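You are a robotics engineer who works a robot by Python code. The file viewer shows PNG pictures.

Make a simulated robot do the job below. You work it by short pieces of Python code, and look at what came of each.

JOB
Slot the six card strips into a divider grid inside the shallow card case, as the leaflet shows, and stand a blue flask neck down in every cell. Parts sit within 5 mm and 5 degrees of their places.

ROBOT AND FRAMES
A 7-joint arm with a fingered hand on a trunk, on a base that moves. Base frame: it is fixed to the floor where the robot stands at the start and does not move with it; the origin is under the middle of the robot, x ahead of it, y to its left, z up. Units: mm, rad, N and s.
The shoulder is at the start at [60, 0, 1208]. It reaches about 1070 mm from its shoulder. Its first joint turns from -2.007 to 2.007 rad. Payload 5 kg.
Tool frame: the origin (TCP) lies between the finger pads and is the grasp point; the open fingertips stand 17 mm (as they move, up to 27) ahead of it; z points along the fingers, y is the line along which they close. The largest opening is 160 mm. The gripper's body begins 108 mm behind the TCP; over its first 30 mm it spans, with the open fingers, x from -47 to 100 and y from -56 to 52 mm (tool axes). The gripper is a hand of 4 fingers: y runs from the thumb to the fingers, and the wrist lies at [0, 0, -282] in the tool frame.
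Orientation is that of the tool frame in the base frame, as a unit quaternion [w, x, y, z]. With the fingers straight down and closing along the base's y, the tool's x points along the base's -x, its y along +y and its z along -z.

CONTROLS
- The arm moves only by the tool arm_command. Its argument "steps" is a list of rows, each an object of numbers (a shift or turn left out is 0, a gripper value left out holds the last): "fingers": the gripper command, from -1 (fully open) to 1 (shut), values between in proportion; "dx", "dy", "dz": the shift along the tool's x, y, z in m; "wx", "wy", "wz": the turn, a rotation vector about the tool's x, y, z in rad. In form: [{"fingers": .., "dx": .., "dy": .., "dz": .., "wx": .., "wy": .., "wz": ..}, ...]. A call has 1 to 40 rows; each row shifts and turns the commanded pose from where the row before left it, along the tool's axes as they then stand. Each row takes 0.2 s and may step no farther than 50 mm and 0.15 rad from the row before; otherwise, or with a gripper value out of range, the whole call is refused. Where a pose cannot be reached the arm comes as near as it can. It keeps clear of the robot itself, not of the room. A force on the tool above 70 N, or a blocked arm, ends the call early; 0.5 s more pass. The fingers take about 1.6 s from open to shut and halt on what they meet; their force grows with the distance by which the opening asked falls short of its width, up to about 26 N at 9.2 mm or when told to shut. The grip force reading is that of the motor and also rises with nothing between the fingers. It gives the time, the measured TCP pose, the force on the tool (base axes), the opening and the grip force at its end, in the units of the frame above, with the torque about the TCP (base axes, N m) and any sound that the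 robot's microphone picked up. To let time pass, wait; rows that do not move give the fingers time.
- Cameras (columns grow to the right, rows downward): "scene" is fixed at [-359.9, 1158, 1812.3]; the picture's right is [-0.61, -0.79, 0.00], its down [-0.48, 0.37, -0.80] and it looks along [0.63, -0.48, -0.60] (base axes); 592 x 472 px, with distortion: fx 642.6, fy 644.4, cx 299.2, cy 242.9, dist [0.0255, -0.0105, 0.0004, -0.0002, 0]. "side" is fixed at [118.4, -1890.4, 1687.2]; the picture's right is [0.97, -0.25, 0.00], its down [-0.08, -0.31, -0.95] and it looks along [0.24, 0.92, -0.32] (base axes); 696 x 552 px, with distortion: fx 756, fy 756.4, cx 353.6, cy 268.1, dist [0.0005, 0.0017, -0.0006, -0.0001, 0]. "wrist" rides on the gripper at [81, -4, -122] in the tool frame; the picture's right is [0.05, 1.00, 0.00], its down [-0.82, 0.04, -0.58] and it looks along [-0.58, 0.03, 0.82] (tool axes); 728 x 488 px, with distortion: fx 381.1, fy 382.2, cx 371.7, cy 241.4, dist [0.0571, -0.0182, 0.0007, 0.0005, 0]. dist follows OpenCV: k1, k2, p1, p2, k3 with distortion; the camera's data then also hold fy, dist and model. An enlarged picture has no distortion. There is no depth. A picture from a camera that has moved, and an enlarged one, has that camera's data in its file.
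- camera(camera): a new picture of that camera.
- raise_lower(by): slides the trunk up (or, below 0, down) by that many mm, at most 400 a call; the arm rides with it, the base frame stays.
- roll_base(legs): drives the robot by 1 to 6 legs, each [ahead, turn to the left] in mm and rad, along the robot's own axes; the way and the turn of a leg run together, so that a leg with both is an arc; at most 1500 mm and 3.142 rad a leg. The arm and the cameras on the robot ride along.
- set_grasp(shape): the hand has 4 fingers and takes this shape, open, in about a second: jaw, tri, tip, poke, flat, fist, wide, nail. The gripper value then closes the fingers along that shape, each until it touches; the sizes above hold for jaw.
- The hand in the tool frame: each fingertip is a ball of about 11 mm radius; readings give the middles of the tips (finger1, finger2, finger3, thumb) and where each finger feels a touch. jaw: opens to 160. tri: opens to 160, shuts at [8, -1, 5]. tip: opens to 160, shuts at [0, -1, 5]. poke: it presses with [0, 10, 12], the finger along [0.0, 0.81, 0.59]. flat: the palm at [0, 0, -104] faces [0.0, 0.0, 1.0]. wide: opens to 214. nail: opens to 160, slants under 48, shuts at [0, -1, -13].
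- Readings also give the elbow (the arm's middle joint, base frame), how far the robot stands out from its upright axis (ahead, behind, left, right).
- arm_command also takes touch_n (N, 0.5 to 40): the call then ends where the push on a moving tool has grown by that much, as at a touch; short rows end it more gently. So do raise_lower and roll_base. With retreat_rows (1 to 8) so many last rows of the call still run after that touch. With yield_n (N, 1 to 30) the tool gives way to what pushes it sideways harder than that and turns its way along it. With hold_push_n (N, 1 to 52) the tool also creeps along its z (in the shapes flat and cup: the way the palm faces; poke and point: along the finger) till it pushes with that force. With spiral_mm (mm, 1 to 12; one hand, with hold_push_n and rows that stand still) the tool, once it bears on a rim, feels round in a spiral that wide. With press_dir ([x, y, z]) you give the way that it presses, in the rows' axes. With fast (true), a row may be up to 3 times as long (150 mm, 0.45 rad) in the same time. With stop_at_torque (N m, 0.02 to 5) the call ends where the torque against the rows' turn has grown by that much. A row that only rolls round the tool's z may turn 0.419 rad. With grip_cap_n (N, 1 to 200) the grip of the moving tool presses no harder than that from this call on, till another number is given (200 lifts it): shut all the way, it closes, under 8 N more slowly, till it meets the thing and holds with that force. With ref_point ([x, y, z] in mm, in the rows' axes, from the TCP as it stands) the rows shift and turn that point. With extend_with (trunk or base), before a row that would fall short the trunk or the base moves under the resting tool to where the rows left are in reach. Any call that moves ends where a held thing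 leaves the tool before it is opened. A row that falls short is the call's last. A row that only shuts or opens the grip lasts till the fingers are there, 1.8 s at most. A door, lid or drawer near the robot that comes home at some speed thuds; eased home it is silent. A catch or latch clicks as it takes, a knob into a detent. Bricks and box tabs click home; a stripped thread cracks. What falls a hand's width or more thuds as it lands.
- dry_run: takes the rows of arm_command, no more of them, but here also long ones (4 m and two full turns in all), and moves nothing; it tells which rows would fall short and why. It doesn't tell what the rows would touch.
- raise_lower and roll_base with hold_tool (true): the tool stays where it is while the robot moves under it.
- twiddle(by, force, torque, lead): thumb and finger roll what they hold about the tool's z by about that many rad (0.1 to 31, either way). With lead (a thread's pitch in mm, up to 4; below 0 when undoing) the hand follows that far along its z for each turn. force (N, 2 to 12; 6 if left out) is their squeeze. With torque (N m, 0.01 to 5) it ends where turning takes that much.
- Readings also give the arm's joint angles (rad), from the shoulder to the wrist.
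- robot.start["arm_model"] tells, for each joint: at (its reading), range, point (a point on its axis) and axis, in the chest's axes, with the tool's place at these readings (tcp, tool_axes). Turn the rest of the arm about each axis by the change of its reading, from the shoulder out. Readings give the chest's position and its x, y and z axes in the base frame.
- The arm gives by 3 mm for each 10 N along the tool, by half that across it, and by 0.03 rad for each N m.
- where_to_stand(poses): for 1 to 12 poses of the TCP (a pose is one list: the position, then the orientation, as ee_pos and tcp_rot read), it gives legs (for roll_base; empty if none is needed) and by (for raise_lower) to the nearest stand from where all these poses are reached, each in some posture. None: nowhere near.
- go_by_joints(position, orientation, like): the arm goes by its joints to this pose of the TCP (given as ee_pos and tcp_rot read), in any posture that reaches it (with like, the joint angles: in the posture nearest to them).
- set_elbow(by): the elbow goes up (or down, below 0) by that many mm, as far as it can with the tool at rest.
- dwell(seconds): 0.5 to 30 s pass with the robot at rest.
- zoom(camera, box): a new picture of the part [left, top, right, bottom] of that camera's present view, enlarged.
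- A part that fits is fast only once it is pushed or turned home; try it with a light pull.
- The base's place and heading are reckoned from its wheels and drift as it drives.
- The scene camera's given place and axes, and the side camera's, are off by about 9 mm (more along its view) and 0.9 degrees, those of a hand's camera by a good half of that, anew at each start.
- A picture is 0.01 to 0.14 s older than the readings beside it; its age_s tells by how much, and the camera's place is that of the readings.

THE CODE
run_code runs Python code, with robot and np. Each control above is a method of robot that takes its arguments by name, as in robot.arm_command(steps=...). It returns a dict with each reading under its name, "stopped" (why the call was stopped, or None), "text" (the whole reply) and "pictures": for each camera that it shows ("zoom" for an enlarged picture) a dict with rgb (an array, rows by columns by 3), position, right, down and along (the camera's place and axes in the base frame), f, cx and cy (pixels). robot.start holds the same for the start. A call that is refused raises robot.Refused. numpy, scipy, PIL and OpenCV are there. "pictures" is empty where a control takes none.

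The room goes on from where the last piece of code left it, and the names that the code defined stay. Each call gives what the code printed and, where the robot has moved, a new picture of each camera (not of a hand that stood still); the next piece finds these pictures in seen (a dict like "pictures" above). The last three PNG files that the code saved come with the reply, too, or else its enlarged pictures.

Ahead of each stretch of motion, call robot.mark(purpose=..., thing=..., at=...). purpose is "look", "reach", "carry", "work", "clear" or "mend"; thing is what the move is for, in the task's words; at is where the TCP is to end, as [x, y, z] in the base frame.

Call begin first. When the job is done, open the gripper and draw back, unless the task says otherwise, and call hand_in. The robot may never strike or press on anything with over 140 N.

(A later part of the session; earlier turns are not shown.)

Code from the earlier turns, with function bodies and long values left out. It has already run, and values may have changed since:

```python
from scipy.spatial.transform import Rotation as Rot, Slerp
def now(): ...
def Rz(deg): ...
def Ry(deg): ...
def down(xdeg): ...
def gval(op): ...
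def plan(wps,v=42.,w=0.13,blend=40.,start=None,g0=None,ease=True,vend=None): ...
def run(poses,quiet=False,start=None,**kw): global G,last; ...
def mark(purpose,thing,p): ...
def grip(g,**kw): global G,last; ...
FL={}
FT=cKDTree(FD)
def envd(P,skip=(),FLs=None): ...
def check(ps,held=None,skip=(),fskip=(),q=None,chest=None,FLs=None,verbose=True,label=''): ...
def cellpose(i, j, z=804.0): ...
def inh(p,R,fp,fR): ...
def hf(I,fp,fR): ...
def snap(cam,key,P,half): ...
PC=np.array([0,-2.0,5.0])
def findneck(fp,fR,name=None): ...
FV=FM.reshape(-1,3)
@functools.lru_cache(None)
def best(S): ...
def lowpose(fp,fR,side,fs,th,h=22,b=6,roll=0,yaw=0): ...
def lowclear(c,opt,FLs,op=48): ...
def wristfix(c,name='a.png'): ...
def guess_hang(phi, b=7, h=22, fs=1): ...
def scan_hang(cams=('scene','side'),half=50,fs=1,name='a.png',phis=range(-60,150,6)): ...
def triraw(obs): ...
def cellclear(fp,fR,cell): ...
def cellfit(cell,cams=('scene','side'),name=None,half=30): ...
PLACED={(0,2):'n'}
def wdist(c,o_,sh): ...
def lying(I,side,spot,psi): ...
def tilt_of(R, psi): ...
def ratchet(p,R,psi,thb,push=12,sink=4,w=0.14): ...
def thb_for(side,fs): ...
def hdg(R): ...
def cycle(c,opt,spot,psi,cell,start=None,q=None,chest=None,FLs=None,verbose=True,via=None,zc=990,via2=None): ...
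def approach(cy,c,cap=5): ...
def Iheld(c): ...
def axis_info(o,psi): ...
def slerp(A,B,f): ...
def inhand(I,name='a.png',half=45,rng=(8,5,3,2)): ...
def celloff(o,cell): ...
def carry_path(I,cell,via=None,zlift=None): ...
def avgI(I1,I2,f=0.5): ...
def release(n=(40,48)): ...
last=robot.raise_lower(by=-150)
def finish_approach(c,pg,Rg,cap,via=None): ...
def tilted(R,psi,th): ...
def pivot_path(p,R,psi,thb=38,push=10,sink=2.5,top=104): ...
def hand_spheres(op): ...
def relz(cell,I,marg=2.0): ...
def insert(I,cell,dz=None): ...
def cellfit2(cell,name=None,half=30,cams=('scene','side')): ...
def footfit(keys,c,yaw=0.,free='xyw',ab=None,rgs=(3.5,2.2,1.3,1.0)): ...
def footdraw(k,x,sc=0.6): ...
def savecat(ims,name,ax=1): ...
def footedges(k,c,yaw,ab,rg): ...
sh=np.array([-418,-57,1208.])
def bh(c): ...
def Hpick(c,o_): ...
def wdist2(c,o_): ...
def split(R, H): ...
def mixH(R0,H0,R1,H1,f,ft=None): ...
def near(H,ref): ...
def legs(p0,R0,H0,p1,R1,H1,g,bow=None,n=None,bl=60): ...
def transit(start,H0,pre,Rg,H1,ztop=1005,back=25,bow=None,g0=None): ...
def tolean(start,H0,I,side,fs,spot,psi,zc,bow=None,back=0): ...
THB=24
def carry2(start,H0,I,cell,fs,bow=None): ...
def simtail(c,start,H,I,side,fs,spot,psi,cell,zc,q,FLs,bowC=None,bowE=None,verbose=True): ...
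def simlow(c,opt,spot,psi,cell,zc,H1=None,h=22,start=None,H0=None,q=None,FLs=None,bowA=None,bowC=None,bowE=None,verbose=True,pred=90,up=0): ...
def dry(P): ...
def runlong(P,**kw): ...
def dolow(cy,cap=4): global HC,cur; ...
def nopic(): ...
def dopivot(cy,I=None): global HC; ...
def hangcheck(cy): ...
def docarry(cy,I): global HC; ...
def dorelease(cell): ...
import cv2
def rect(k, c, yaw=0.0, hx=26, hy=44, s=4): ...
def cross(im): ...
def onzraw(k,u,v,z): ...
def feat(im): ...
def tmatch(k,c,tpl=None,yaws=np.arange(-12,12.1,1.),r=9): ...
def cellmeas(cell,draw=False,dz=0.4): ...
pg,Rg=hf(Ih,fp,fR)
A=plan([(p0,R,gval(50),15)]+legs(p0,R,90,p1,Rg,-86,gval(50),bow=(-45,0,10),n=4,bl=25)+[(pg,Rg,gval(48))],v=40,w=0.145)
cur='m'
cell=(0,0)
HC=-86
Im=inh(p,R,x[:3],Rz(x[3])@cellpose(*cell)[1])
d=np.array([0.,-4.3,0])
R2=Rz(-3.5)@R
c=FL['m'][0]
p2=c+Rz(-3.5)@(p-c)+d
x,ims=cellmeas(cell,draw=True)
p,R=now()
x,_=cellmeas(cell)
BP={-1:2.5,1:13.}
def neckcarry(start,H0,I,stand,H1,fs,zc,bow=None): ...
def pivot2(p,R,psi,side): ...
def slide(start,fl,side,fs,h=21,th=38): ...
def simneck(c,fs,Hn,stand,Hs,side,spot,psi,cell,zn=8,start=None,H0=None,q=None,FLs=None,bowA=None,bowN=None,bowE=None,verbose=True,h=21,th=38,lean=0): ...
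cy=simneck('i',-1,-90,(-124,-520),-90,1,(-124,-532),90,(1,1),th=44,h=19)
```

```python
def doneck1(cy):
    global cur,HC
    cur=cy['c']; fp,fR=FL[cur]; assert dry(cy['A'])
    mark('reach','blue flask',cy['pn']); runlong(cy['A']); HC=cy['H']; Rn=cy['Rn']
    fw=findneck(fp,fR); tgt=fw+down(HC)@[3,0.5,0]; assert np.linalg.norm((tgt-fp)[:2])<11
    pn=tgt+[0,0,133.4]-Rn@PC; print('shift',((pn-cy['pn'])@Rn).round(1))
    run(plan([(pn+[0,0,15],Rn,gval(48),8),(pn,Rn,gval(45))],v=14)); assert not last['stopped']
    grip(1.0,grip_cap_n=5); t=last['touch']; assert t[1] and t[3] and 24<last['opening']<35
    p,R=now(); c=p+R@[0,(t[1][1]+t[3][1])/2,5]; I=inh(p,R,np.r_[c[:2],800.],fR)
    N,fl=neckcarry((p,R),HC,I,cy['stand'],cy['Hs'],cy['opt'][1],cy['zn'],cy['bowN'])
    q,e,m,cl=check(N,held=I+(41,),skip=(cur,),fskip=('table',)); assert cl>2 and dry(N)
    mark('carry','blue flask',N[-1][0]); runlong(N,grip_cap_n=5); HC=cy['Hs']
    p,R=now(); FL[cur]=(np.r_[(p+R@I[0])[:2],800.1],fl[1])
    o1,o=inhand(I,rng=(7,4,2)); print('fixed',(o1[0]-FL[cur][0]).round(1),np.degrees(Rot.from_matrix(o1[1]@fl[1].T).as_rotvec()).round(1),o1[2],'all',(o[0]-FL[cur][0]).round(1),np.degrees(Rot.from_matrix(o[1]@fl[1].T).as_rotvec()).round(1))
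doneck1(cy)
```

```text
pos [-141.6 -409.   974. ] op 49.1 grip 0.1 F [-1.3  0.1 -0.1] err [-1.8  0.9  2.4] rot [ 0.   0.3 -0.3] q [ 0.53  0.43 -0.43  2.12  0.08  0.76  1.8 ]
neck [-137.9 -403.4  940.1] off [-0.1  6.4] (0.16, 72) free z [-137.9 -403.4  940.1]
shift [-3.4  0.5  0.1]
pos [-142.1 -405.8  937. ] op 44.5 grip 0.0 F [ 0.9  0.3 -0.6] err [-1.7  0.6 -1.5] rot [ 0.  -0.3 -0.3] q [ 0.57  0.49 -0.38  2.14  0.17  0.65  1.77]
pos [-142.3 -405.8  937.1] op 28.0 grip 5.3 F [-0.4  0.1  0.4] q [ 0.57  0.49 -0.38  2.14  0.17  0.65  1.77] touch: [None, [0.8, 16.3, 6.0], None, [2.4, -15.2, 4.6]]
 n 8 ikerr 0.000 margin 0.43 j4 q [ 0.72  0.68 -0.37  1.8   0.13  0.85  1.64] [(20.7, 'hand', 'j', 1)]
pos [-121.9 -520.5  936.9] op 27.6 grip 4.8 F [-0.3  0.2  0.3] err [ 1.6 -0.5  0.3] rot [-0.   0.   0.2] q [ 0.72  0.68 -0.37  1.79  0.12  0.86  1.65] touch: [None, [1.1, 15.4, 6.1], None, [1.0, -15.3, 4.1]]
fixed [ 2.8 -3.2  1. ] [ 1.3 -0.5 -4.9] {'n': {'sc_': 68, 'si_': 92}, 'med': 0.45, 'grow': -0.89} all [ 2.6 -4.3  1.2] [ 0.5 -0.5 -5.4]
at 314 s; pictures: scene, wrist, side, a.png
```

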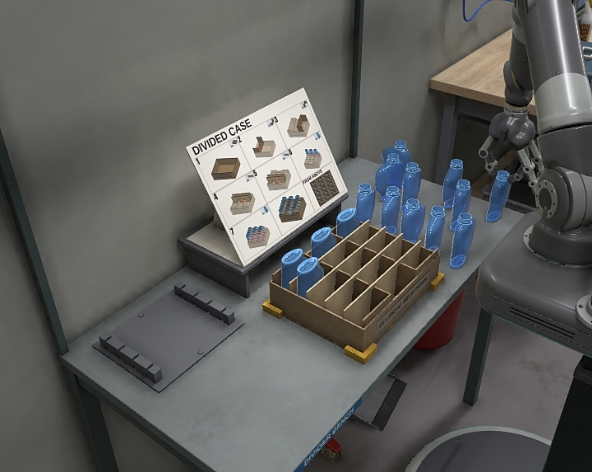

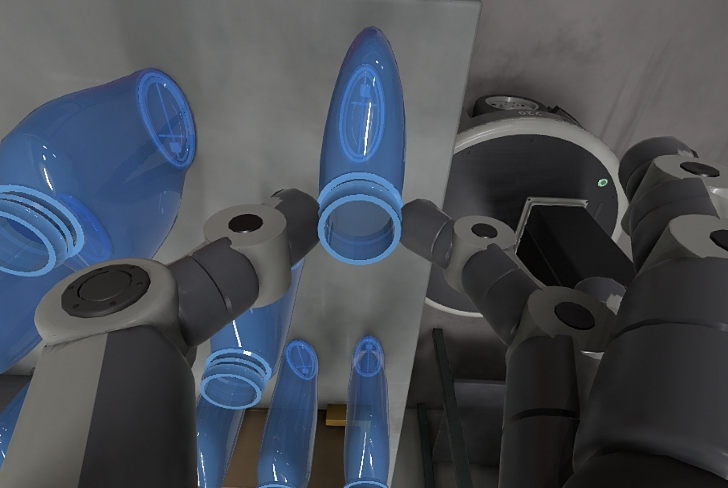

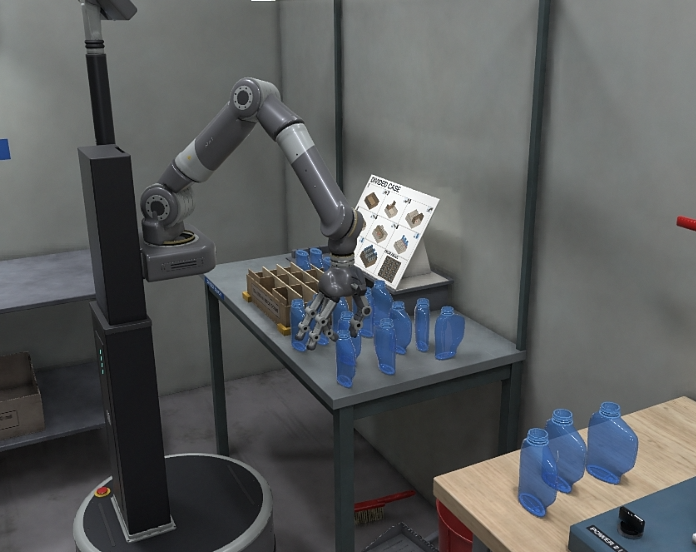

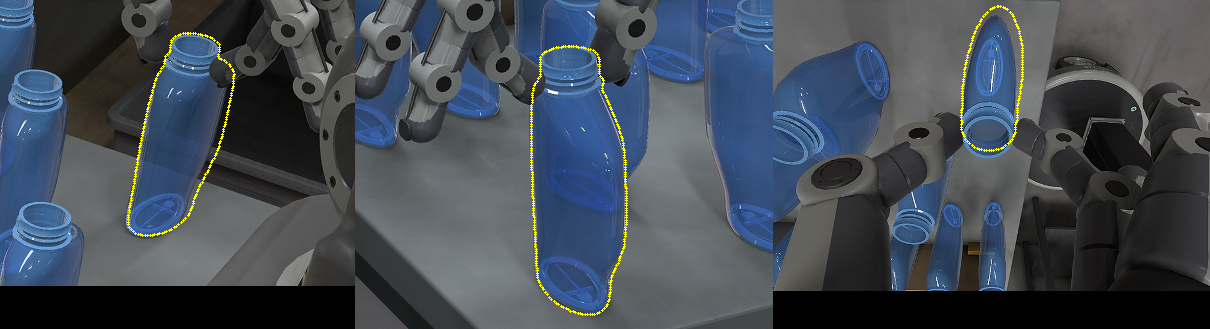

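```python
def doneck2(cy):
    side,fs=cy['opt']; S,pg,Rg=slide(now(),FL[cur],side,fs,cy['h'],cy['th']); assert dry(S)
    mark('reach','blue flask',pg); run(S[:1],quiet=True); runlong(S[1:]); grip(1.0,grip_cap_n=4)
    p,R=now(); print('pinch',((p+R@PC-FL[cur][0])@FL[cur][1]).round(1))
    I=Iheld(cur); o1,o=inhand(I,rng=(7,4,2)); print('fixed',(o1[0]-FL[cur][0]).round(1),np.degrees(Rot.from_matrix(o1[1]@FL[cur][1].T).as_rotvec()).round(1),o1[2])
doneck2(cy)
```

```text
pos [-124.2 -537.1  823.3] op 48.8 grip 0.1 F [-0.4  0.9 -0.1] err [ 0.2 -0.2  0.6] rot [-0.   0.2  0. ] q [ 1.09  1.45 -0.2   0.72 -0.27  2.13  1.11]
pos [-124.4 -537.3  823.3] op 26.9 grip 3.7 F [-0.8  0.2  0. ] q [ 1.09  1.45 -0.2   0.72 -0.27  2.12  1.11] touch: [None, [-2.6, 15.2, 7.3], None, [-2.8, -17.4, 6.1]]
pinch [13.4  0.  19.6]
fixed [-0.4  1.3 -0.4] [ 3.   0.8 -3.2] {'n': {'sc_': 55, 'si_': 30}, 'med': 0.33, 'grow': -0.52}
at 319 s; pictures: scene, wrist, side, a.png
```

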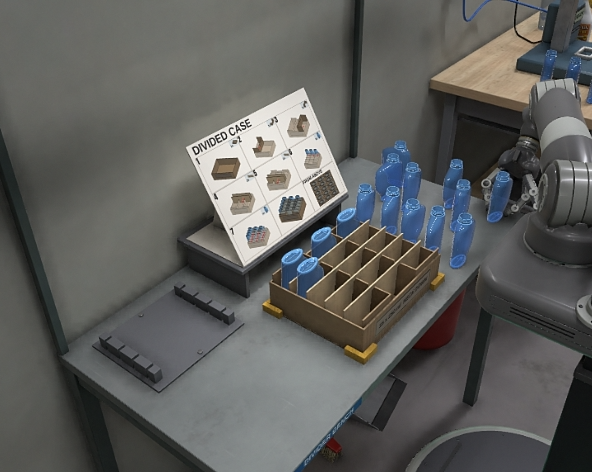

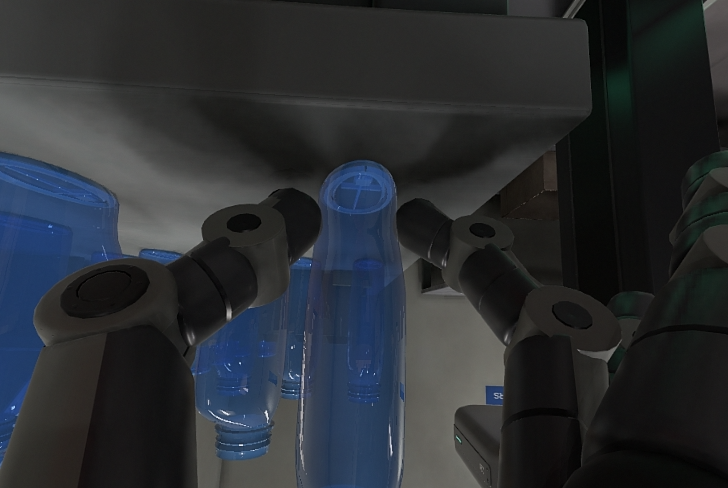

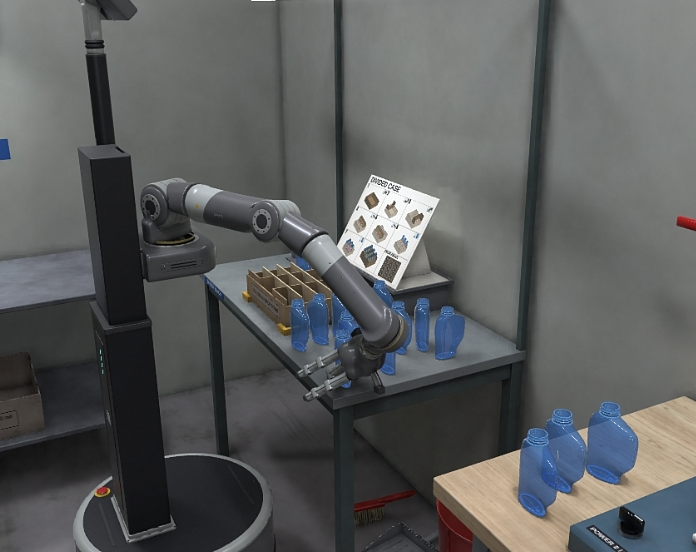

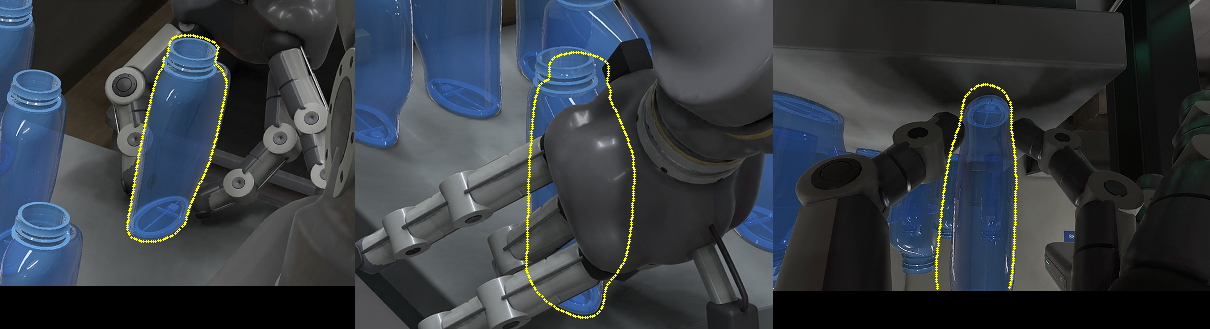

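```python
I=dopivot(cy)
```

```text
n 12 ikerr 0.000 margin 0.53 j4 q [ 0.52  0.8  -0.44  2.03  0.44  0.1   1.87] [(19.2, 'hand', 'table', 0), (21.2, 'hand', 'j', 11)]
pos [-126. -529.  855.] op 25.9 grip 4.1 F [-0.1  0.8  2.8] err [-0.   1.1  1.4] rot [-0.1 -0.1  0.1] q [ 0.52  0.8  -0.45  2.04  0.43  0.1   1.89] touch: [None, [-0.7, 15.3, 7.4], None, [-1.9, -16.2, 7.0]]
pos [-126.4 -515.6  910.5] op 26.5 grip 2.0 F [ 0.2 -0.5 -0.1] err [-0.4 -0.7 -0.1] rot [ 0.1  0.2 -0.1] q [ 0.94  0.94 -0.25  1.41 -0.02  1.47  1.38] touch: [None, [2.1, 14.1, 8.5], None, [1.5, -14.7, 6.0]]
flask [-124.3 -539.3  898.9] moved [  0.1  -5.3 -17.9] [ 7.7 -2.   0. ] {'n': {'sc_': 67, 'si_': 53}, 'med': 0.41, 'grow': -1.15}
guess 20 phi 27.7 out-of-plane -1.3 yaw 1.5 pinch [21.4 -0.  15.9]
flask tilt 128.2 hand tilt 24.1 phi 27.6 oop -0.6 yaw 1.0 pinch [20.8 -1.2 13.9] low 799.1
at 325 s; pictures: scene, wrist, side, a.png
```

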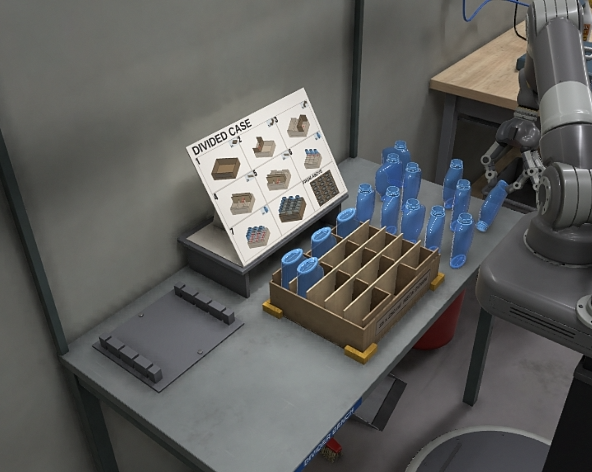

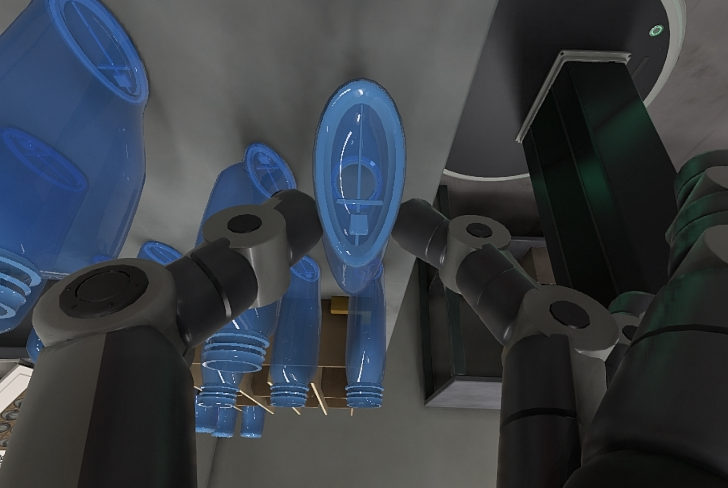

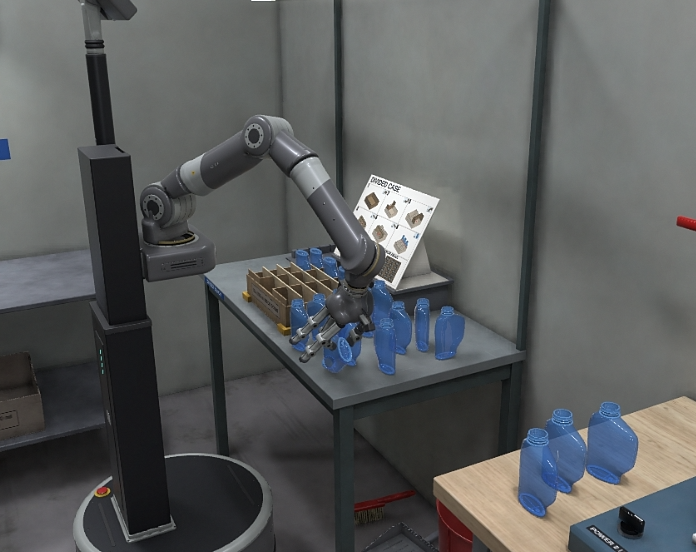

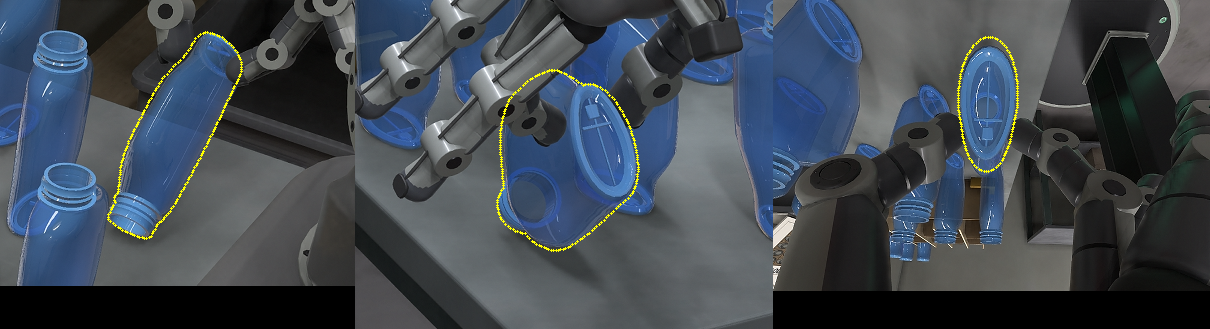

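```python
BP={-1:2.,1:2.}
cy['cell']=(4,0); cell=(4,0); print(relz(cell,I))
p,R=now(); R1=tilted(R,90,-8); fR1=R1@I[1]; c=p+R@PC; p1=c-R1@PC+[0,15,0]; p1[2]+=808-(p1+R1@I[0]+FV@fR1.T)[:,2].min()
E0=plan([(p1,R1,1.0)],v=20,w=0.14,vend=1.)
E,H=carry2((p1,R1),HC,I,cell,-1); E=E0+E[1:]
q,e,m,cl=check(E,held=I+(36,),skip=(cur,),fskip=('table',)); print(dry(E)); nopic()
```

```text
1.5
 n 32 ikerr 0.000 margin 0.17 j4 q [ 0.31  0.16 -0.26  2.32  0.23  1.17 -1.25] [(13.0, 'flask', 'case', 31), (23.8, 'flask', 'g', 20)]
True
at 325 s; pictures: scene, wrist, side, a.png
```

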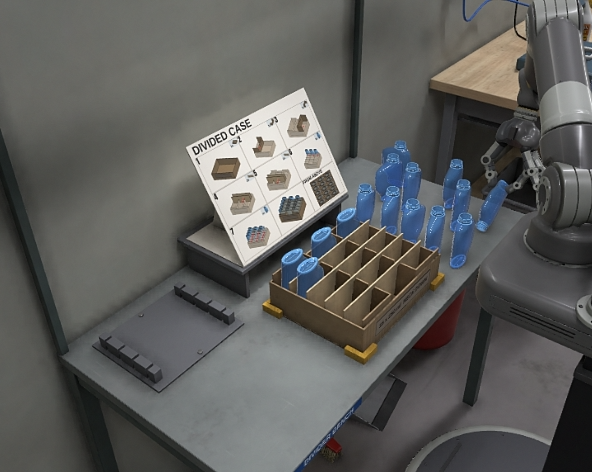

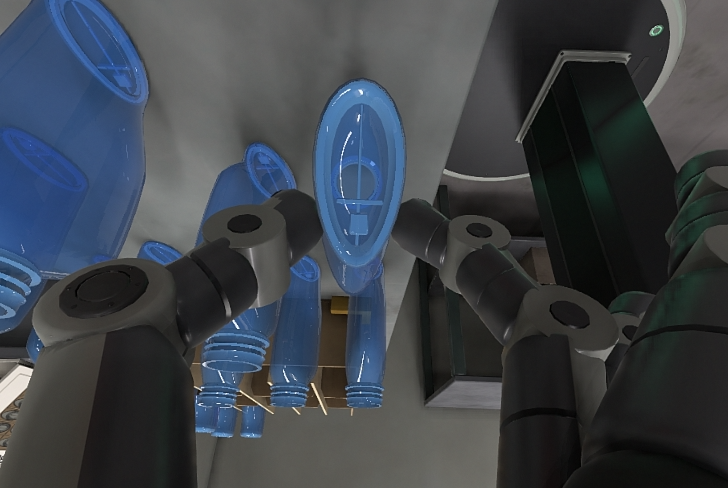

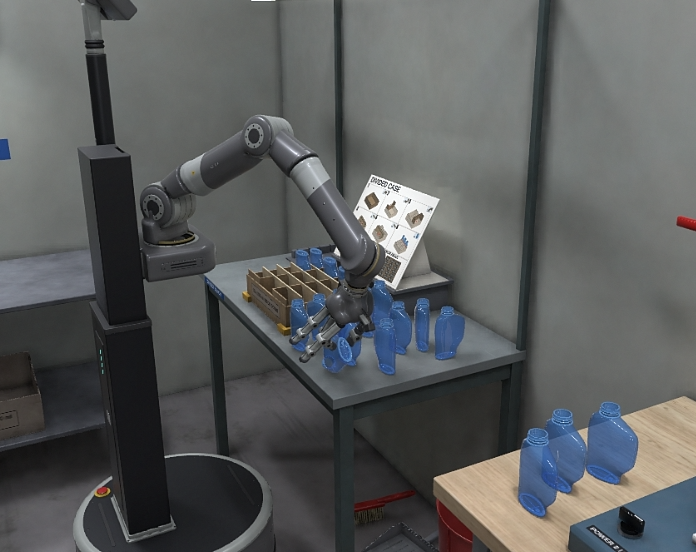

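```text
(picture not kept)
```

```python
mark('carry','blue flask',hf(I,*cellpose(*cell))[0])
grip(1.0,grip_cap_n=3.5)
run(plan([(p1,R1,1.0)],v=20,w=0.14),grip_cap_n=3.5)
o1,o=inhand(I); I=axis_info(o,90)
```

```text
pos [-126.5 -515.7  910.3] op 26.0 grip 2.5 F [-0.4  0.6  0.2] q [ 0.94  0.94 -0.25  1.41 -0.02  1.47  1.38] touch: [None, [2.1, 13.6, 8.3], None, [2.6, -14.8, 6.3]]
pos [-124.3 -497.7  943. ] op 26.2 grip 3.2 F [ 1.4 -0.3 -0.3] err [ 2.1  0.2 -1. ] rot [-0.  -0.3 -0.1] q [ 0.6   0.58 -0.42  1.97  0.13  0.62  1.81] touch: [None, [2.4, 13.7, 7.6], None, [1.4, -15.2, 6.3]]
flask tilt 161.5 hand tilt -8.0 phi 26.5 oop -1.0 yaw 0.5 pinch [18.3  0.1 12.7] low 806.5
at 328 s; pictures: scene, wrist, side, a.png
```

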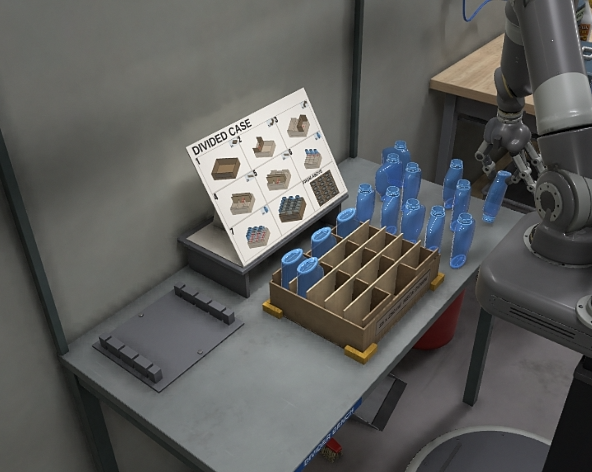

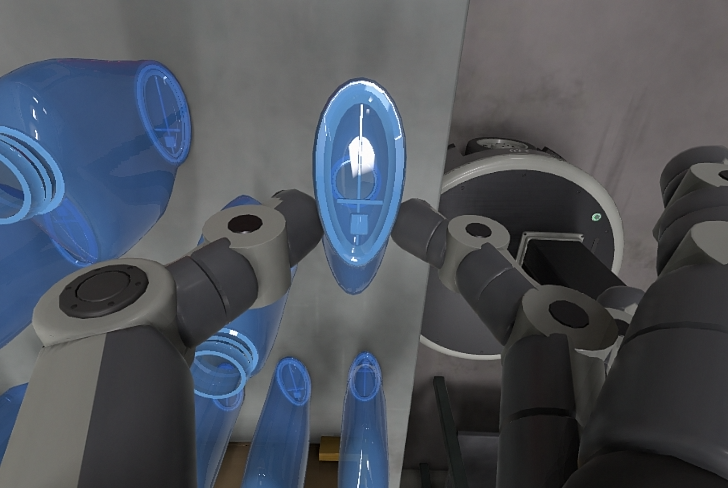

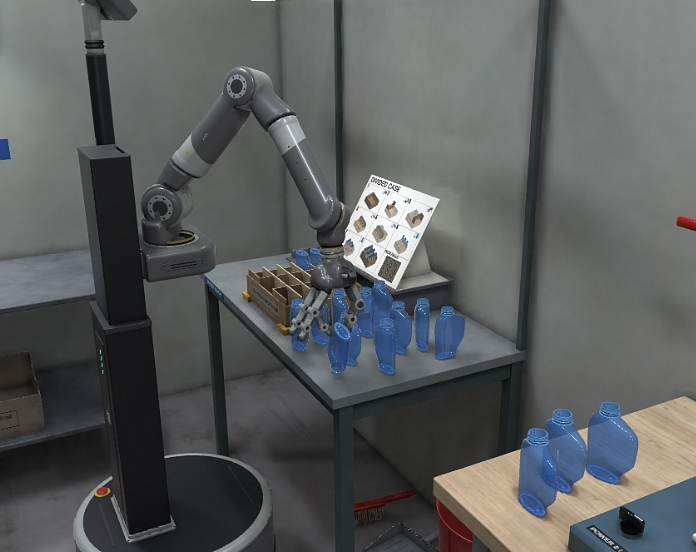

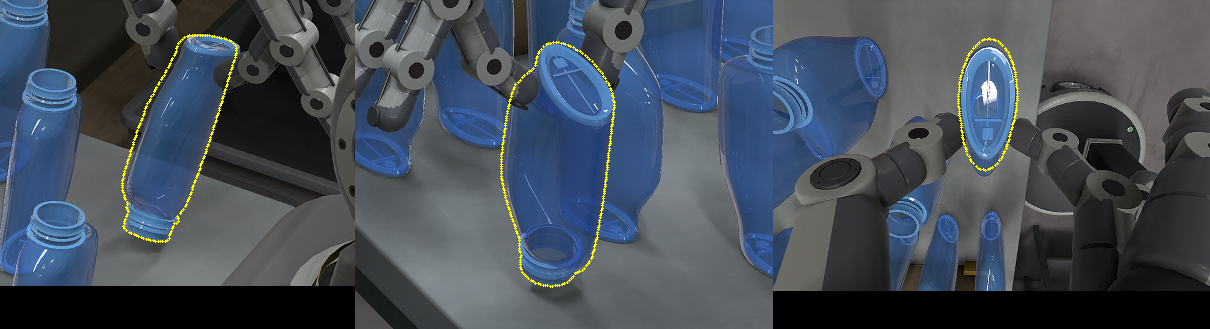

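```python
def docarry(cy,I,cap=5,lift=True):
    global HC
    cell=cy['cell']; E,H=carry2(now(),HC,I,cell,cy['opt'][1],cy['bowE'])
    q,e,m,cl=check(E,held=I+(36,),skip=(cur,),fskip=('table',)); assert cl>3
    assert dry(E)
    mark('carry','blue flask',hf(I,*cellpose(*cell))[0]); runlong(E,grip_cap_n=cap); HC=H
    o1,o=inhand(I); print(celloff(o1,cell)); print(celloff(o,cell))
    I=avgI(inh(*now(),*o1[:2]),inh(*now(),*o[:2])); print('release at',relz(cell,I)); return I
def neckring(k,c,r=9):
    im=rect(k,c,0,hx=22+r,hy=22+r,s=3).astype(np.float32); f=cv2.GaussianBlur(im[...,2]-im[...,1],(0,0),1.0)
    y_,x_=np.mgrid[-66:67,-66:67]/3.; rr=np.hypot(x_,y_); a=((rr>15.2)&(rr<17.6)).astype(np.float32); b=((rr>18.6)&(rr<21)).astype(np.float32); d=((rr>11.5)&(rr<13.8)).astype(np.float32)
    S=cv2.matchTemplate(np.clip(f,20,110),a/a.sum()-0.65*b/b.sum()-0.35*d/d.sum(),cv2.TM_CCORR); i,j=np.unravel_index(S.argmax(),S.shape)
    return c+[j/3-r,r-i/3,0],S.max()
def precise(I,cell,name='b.png'):
    p,R=now(); fp=p+R@I[0]; fR=R@I[1]; cp=cellpose(*cell)[0]; z=fp[2]
    snap('scene','sc_',fp,24); cs,ys,ss=tmatch('sc_',fp,yaws=np.arange(-9,9.1,1.),r=7)
    snap('wrist','w',0,0); cw,yw,sw=tmatch('w',fp,yaws=np.arange(-9,9.1,1.),r=9); cn,sn=neckring('w',fp+fR@[0,0,124.5])
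    print('z %.1f scene foot'%(z-cp[2]),(cs-cp)[:2].round(1),ys,'%.2f'%ss,'| wrist foot',(cw-cp)[:2].round(1),yw,'%.2f'%sw,'neck',(cn-cp)[:2].round(1),'%.0f'%sn)
    if name: savecat([cross(rect('sc_',np.r_[cp[:2],z],s=3)),cross(rect('w',np.r_[cp[:2],z],s=3)),cross(rect('w',np.r_[cp[:2],z-124.5],hx=44,s=3))],name)
    return cs,ys,ss,cw,yw,sw,cn,sn
I=docarry(cy,I,cap=3.5)
precise(I,cell);
```

```text
n 27 ikerr 0.000 margin 0.18 j4 q [ 0.3   0.14 -0.25  2.34  0.22  1.15 -1.23] [(13.0, 'flask', 'case', 26), (24.1, 'flask', 'g', 15)]
pos [-100.8 -119.5 1045.8] op 23.8 grip 2.8 F [-0.6 -0.4 -0.2] err [-3.6 -0.3 -3. ] rot [0.2 0.2 0.2] q [ 0.27  0.14 -0.29  2.34  0.22  1.16 -1.24] touch: [None, [2.8, 13.6, 7.7], None, [1.8, -14.9, 6.8]]
foot [ -1.4   2.6 110.5] neck [ -2.9  -8.5 110.9] rot [-4.6  0.4 -4.5] {'n': {'sc_': 47, 'si_': 107}, 'med': 0.22, 'grow': 0.1}
foot [ -3.5  -0.5 111. ] neck [ -2.7  -8.5 111.2] rot [-3.3 -0.4 -3.6] {'n': {'sc_': 50, 'si_': 105, 'w': 52}, 'med': 0.54, 'grow': -0.07}
release at 1.5
z 110.8 scene foot [-2.8  0.4] 3.0 0.59 | wrist foot [-4.4  0. ] 1.0 0.37 neck [-4.1 -6.1] 18
at 334 s; pictures: scene, wrist, side, a.png, b.png
```

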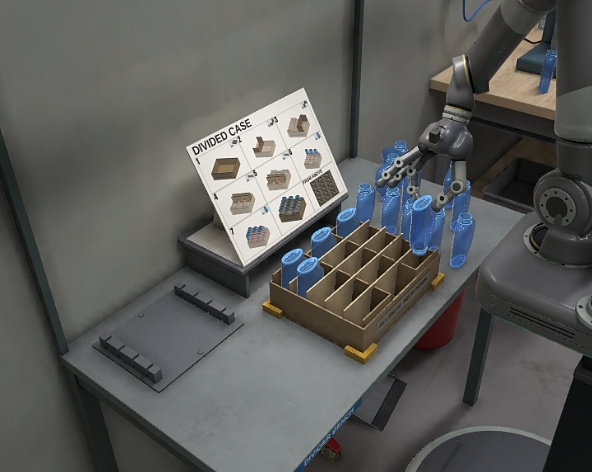

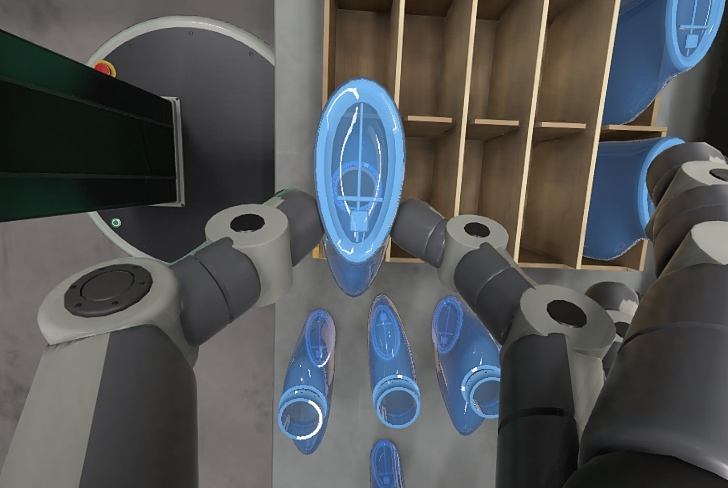

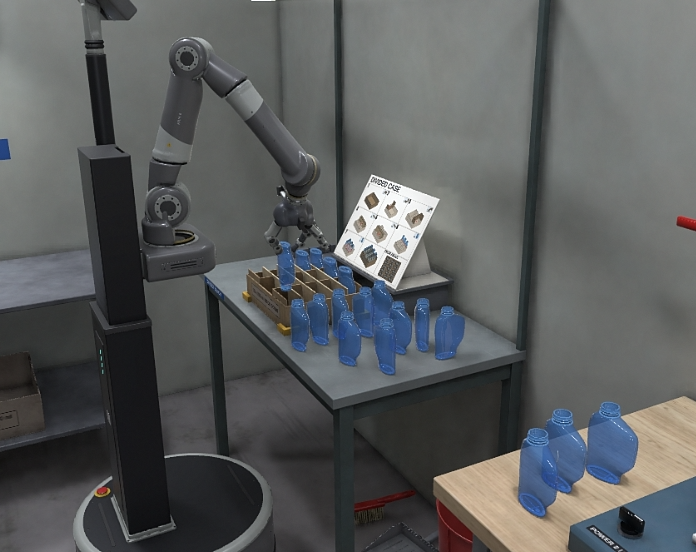

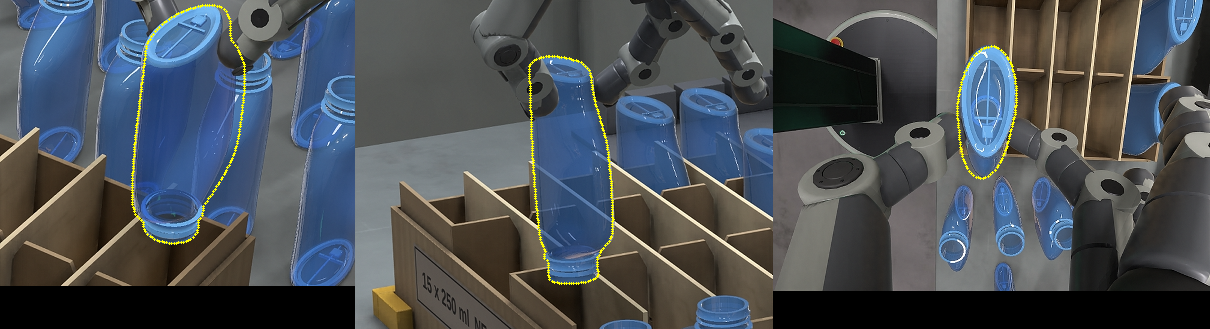

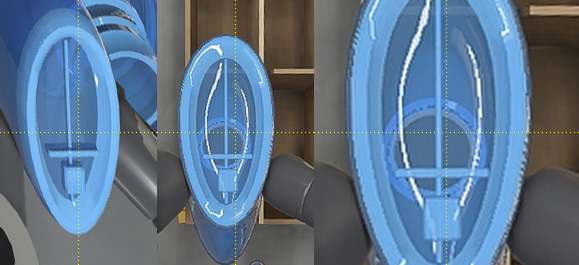

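```python
def precI(I,cell,name='b.png',useneck=True):
    cs,ys,ss,cw,yw,sw,cn,sn=precise(I,cell,name); p,R=now(); fp=p+R@I[0]; fR=R@I[1]
    a=fR[:,2].copy()
    if useneck and sn>8 and sw>0.25 and np.linalg.norm((cn-cw)[:2]/124.5-a[:2])<0.07: a[:2]=0.3*a[:2]+0.7*((cn-cw)[:2]/124.5); a/=np.linalg.norm(a)
    else: print('  (neck ring not used)')
    ests=[(ys-1.2,ss)]*(ss>0.3)+[(yw,sw*1.5)]*(sw>0.25); yaw=sum(y*w for y,w in ests)/sum(w for y,w in ests) if ests else 0
    f=(cs+[0.7,0,0]) if ss>0.33 else fp
    b=Rz(yaw)@[0,-1,0]; b-=a*(b@a); b/=np.linalg.norm(b); fR=np.c_[b,np.cross(a,b),a]
    print('  used',celloff((f,fR,''),cell),'pinch',((p+R@PC-f)@fR).round(1)); return inh(p,R,f,fR)
I=precI(I,cell,None)
insert(I,cell,dz=16)
I=precI(I,cell)
```

```text
z 110.8 scene foot [-2.8  0.4] 3.0 0.59 | wrist foot [-4.4 -0. ] 2.0 0.38 neck [-4.1 -6.1] 18
Traceback (most recent call last):
  File "code160", line 10, in <module>
    I=precI(I,cell,None)
  File "code160", line 6, in precI
    ests=[(ys-1.2,ss)]*(ss>0.3)+[(yw,sw*1.5)]*(sw>0.25); yaw=sum(y*w for y,w in ests)/sum(w for y,w in ests) if ests else 0
         ~~~~~~~~~~~~~^^~~~~~~~
TypeError: can't multiply sequence by non-int of type 'numpy.bool'
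at 334 s; pictures: 520_zoom.png, 521_zoom.png
```

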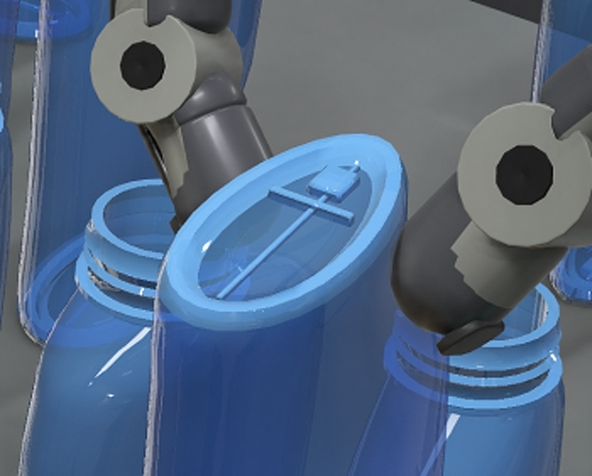

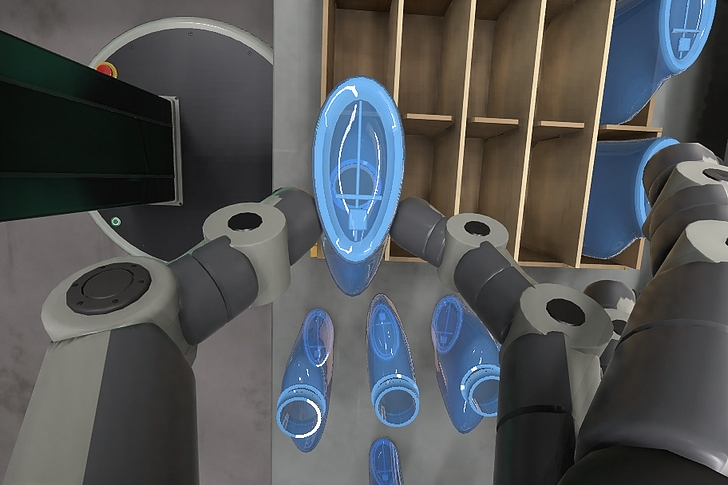

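```python
p,R=now(); zf=(p+R@I[0])[2]; cp=cellpose(*cell)[0]
TPLW=rect('w',np.r_[cp[:2]+[-2.8,0.2],zf],0,hx=18,hy=36,s=3).copy()
hl=cv2.dilate((TPLW[...,0]>165).astype(np.uint8),np.ones((3,3),np.uint8)); TPLW=cv2.inpaint(TPLW,hl,3,cv2.INPAINT_TELEA)
def precise(I,cell,name='b.png'):
    p,R=now(); fp=p+R@I[0]; fR=R@I[1]; cp=cellpose(*cell)[0]; z=fp[2]
    snap('scene','sc_',fp,24); cs,ys,ss=tmatch('sc_',fp,yaws=np.arange(-9,9.1,1.),r=7)
    snap('wrist','w',0,0); cw,yw,sw=tmatch('w',fp,tpl=TPLW,yaws=np.arange(-9,9.1,1.),r=9); cn,sn=neckring('w',fp+fR@[0,0,124.5])
    print('z %.1f scene foot'%(z-cp[2]),(cs-cp)[:2].round(1),ys,'%.2f'%ss,'| wrist foot',(cw-cp)[:2].round(1),yw,'%.2f'%sw,'neck',(cn-cp)[:2].round(1),'%.0f'%sn)
    if name: savecat([cross(rect('sc_',np.r_[cp[:2],z],s=3)),cross(rect('w',np.r_[cp[:2],z],s=3)),cross(rect('w',np.r_[cp[:2],z-124.5],hx=44,s=3))],name)
    return cs,ys,ss,cw,yw,sw,cn,sn
def precI(I,cell,name='b.png',useneck=True):
    cs,ys,ss,cw,yw,sw,cn,sn=precise(I,cell,name); p,R=now(); fp=p+R@I[0]; fR=R@I[1]
    a=fR[:,2].copy()
    if useneck and sn>8 and sw>0.25 and np.linalg.norm((cn-cw)[:2]/124.5-a[:2])<0.07: a[:2]=0.3*a[:2]+0.7*((cn-cw)[:2]/124.5); a/=np.linalg.norm(a)
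    else: print('  (neck ring not used)')
    ests=[(ys-1.2,ss)]*int(ss>0.3)+[(yw,sw*1.5)]*int(sw>0.25); yaw=sum(y*w for y,w in ests)/sum(w for y,w in ests) if ests else 0
    f=(cs+[0.7,0,0]) if ss>0.33 else fp
    b=Rz(yaw)@[0,-1,0]; b-=a*(b@a); b/=np.linalg.norm(b); fR=np.c_[b,np.cross(a,b),a]
    print('  used',celloff((f,fR,''),cell),'pinch',((p+R@PC-f)@fR).round(1)); return inh(p,R,f,fR)
I=precI(I,cell,None)
insert(I,cell,dz=16)
I=precI(I,cell)
```

```text
z 110.8 scene foot [-2.8  0.4] 3.0 0.59 | wrist foot [-2.8  0.1] 0.0 0.76 neck [-4.1 -6.1] 18
  used foot [ -2.1   0.4 110.8] neck [ -3.2  -7.4 111. ] rot [-3.2  0.5  0.6]  pinch [18.2  1.8 14.5]
release at 16
 n 8 ikerr 0.000 margin 0.21 j4 q [ 0.35  0.42 -0.25  2.36  0.52  0.97 -1.5 ] [(15.3, 'flask', 'brk', 7), (18.6, 'hand', 'case', 7), (20.0, 'flask', 'table', 7)]
cell clearance 2.3
pos [ -97.7 -119.8  952.4] op 23.8 grip 3.2 F [-0.   0.4 -1. ] err [ 1.2 -0.4  2.5] rot [-0.2  0.2  0.2] q [ 0.38  0.41 -0.21  2.35  0.49  0.96 -1.47] touch: [None, [1.6, 12.4, 7.9], None, [2.0, -15.2, 6.6]]
z 18.4 scene foot [-1.5  1.3] 0.0 0.75 | wrist foot [-0.8 -0.6] -1.0 0.69 neck [-1.2 -1.7] 17
  used foot [-0.8  1.3 18.4] neck [-1.2  0.3 18.4] rot [-0.4  0.2 -1.1]  pinch [19.8 -0.6 14.6]
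at 336 s; pictures: scene, wrist, side, b.png
```

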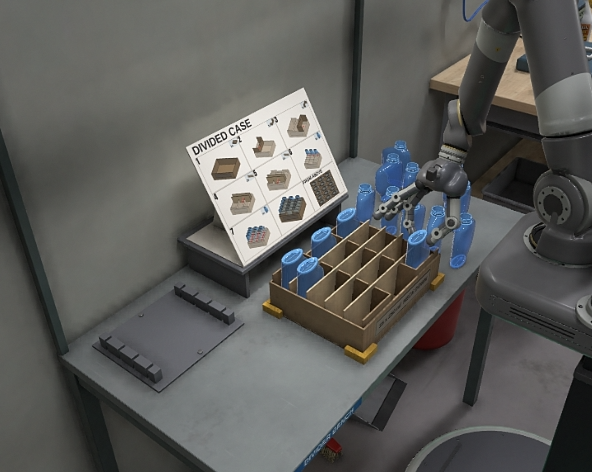

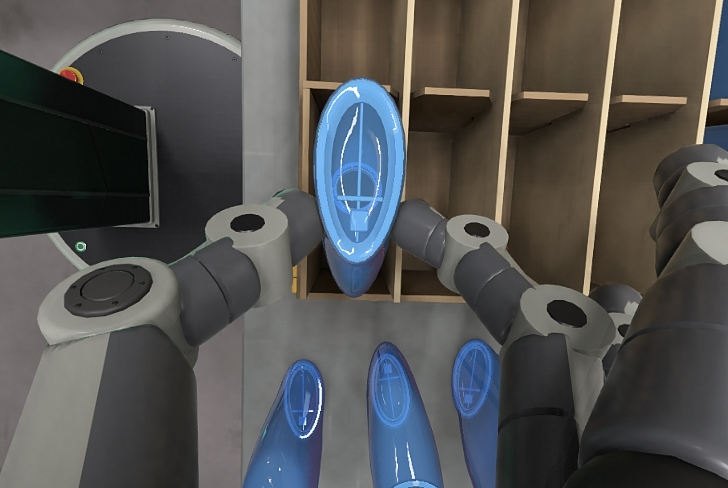

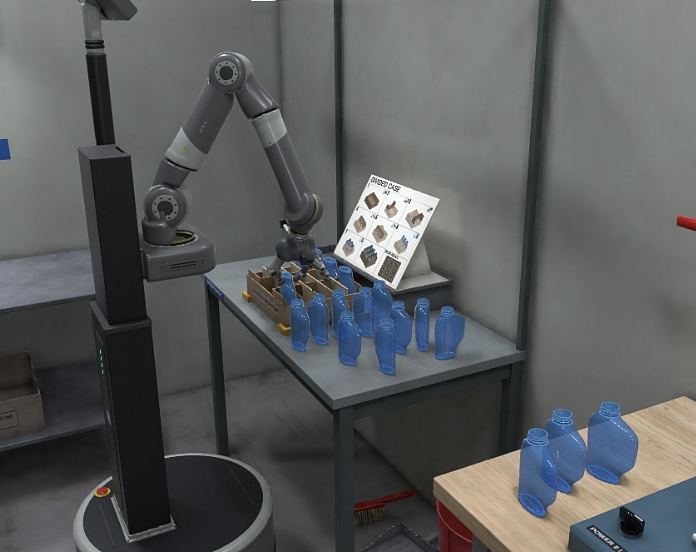

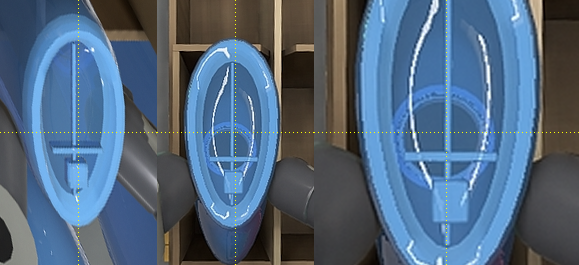

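```python
def setdown(I,cell,dz,dy=0.):
    cp,cR=cellpose(*cell); pf,Rf=hf(I,cp+[0,dy,dz],cR); run(plan([(pf,Rf,1.0)],v=8,w=0.05,vend=3.))
def dorelease(cell):
    p,R=now(); mark('clear','blue flask',p+[0,0,40]); run([(p,R,gval(48))])
    x,ims=cellmeas(cell,draw=True); cp=cellpose(*cell)[0]+[0,0,.4]; snap('wrist','w',0,0)
    cw,yw,sw=tmatch('w',cp,tpl=TPLW); print('   wrist',(cw-cp)[:2].round(1),yw,'%.2f'%sw); savecat(ims+[cross(rect('w',cp,s=3))],'a.png')
    FL[cur]=(np.r_[x[:2],944.4],Rz(x[3])@cellpose(*cell)[1]); PLACED[cell]=cur
setdown(I,cell,-0.5,dy=-0.3)
dorelease(cell)
```

```text
pos [ -95.7 -121.2  934.3] op 23.9 grip 2.7 F [ 0.1 -0.3  3.1] err [0.8 0.1 1. ] rot [ 0.1 -0.3 -0.4] q [ 0.4   0.47 -0.19  2.34  0.54  0.94 -1.52] touch: [None, [1.9, 14.2, 8.5], None, [2.0, -15.1, 6.7]]
pos [ -96.1 -120.9  933.8] op 47.3 grip 0.1 F [0.2 0.1 0. ] err [-0.4  0.3 -0.5] rot [-0.3 -0.1  0.1] q [ 0.4   0.47 -0.19  2.34  0.54  0.93 -1.52]
cell (4, 0) off [ 1.  -2.3] yaw 1.0 score 0.77
   wrist [ 1. -3.] 0.0 0.70
at 338 s; pictures: scene, wrist, side, a.png
```

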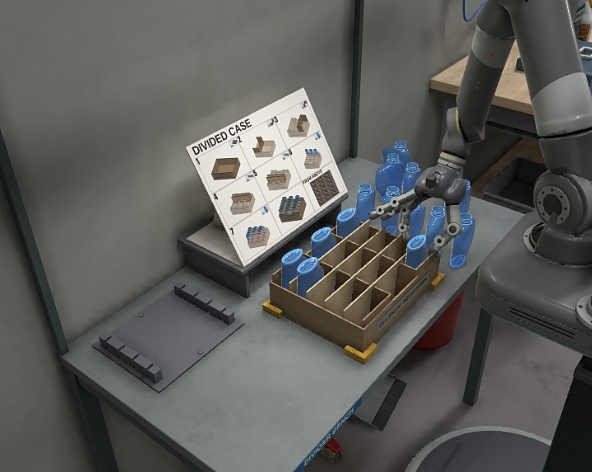

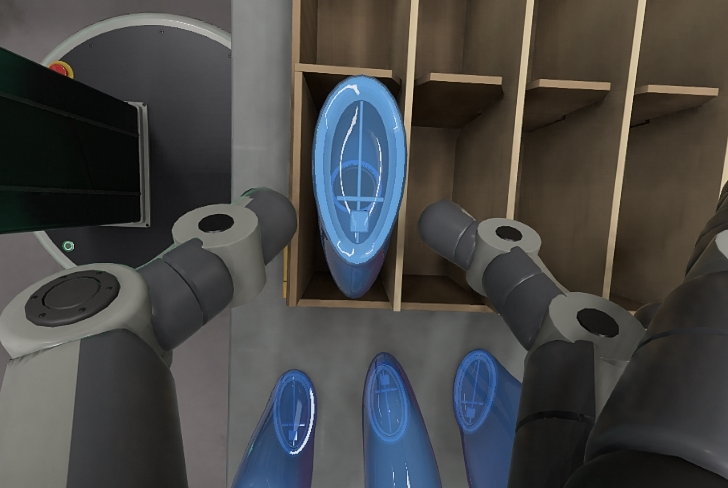

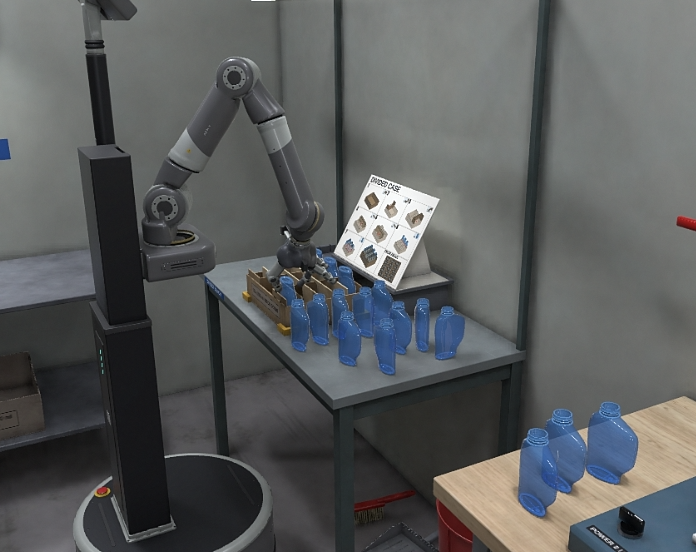

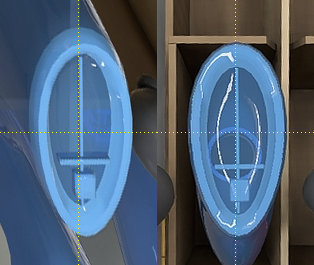

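```python
def scanlow(c,sides=(1,-1),fss=(1,-1),ths=(38,42,46,52),yaws=(-10,-5,0,5,10),h=22,top=5,FLs=None):
    FLs=FL if FLs is None else FLs; out=[]
    for side in sides:
        for fs in fss:
            for th in ths:
                for yaw in yaws:
                    p,R=lowpose(*FLs[c],side,fs,th,h,BP[side],0,yaw); d={}
                    for i,off in enumerate([-R[:,2]*x for x in (0,25,50,80)]+[np.array([0,0,x]) for x in (20,50,90)]):
                        S=hand_spheres(48 if i<4 else 41); P=p+off+S[:,:3]@R.T
                        for k,v in envd(P,(c,),FLs).items(): d[k]=min(d.get(k,99),(v-S[:,3]).min())
                    tb=d.pop('table'); m=min((v,k) for k,v in d.items()); wd=max(np.linalg.norm(p-R[:,2]*(282+x)-sh) for x in (0,40))
                    if tb>2.5 and wd<768: out.append((round(min(m[0],12)-abs(yaw)*0.25,1),round(m[0],1),m[1],(side,fs,th,0,yaw),round(Hpick(c,(side,fs,th,0,yaw))),round(wd)))
    out.sort(reverse=True)
    for o in out[:top]: print(c,*o[1:])
for c in 'hjk': scanlow(c,top=4)
```

```text
h 5.3 g (1, -1, 42, 0, -10) -97 523
h 4.4 g (1, -1, 38, 0, -10) -97 506
h 2.3 g (1, -1, 42, 0, -5) -92 534
h -0.1 g (1, -1, 46, 0, 0) -87 562
j -5.8 h (-1, -1, 38, 0, 5) -73 398
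j -7.3 g (-1, -1, 38, 0, 0) -78 408
j -7.9 h (-1, -1, 38, 0, 10) -68 390
j -10.2 g (-1, -1, 38, 0, -5) -83 419
k -11.6 j (1, 1, 38, 0, -5) -93 539
k -12.2 j (1, -1, 38, 0, -5) 87 542
k -13.6 j (1, 1, 38, 0, 0) -88 526
k -14.1 j (1, -1, 38, 0, 0) 92 530
at 338 s; pictures: none, as the robot has not moved
```

```python
cy=simlow('h',(1,-1,42,0,-8),(-124,-530),90,(1,0),975,h=21,pred=80)
def dolow(cy,cap=4):
    global cur,HC
    cur=cy['c']; assert dry(cy['A'])
    mark('reach','blue flask',cy['pg'])
    runlong(cy['A']); HC=cy['H']
    finish_approach(cur,cy['pg'],cy['Rg'],cap,via=cy.get('via'))
```

```text
A n 29 ikerr 0.000 margin 0.08 j4 q [ 0.55  1.   -0.64  1.82  0.37  1.67  0.99] [(6.5, 'hand', 'h', 28), (6.6, 'hand', 'j', 28), (7.1, 'hand', 'i', 0)]
B n 6 ikerr 0.000 margin 0.66 j4 q [ 0.49  1.08 -0.6   1.91  0.56  1.53  0.98] [(4.1, 'hand', 'g', 5), (8.3, 'hand', 'j', 0), (9.5, 'hand', 'table', 5)]
C n 16 ikerr 0.000 margin 0.51 j4 q [ 0.33  0.9  -0.65  2.05  1.45  0.2   0.93] [(7.4, 'hand', 'g', 1), (16.2, 'hand', 'j', 15), (23.2, 'hand', 'table', 0)]
D n 15 ikerr 0.000 margin 0.54 j4 q [ 0.67  1.05 -0.7   1.42  0.27  1.64  1.09] [(17.5, 'hand', 'j', 0), (24.4, 'hand', 'table', 7)]
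  swing (29, 'j')
E n 27 ikerr 0.000 margin 0.51 j2 q [-0.04  0.34 -0.24  2.   -0.02  1.   -0.62] [(13.0, 'flask', 'case', 26), (13.0, 'flask', 'm', 26), (18.8, 'flask', 'j', 9)]
F dz 36 n 6 ikerr 0.000 margin 0.53 j4 q [-0.01  0.47 -0.21  2.03  0.11  0.8  -0.63] [(13.7, 'hand', 'm', 5)]
at 338 s; pictures: none, as the robot has not moved
```

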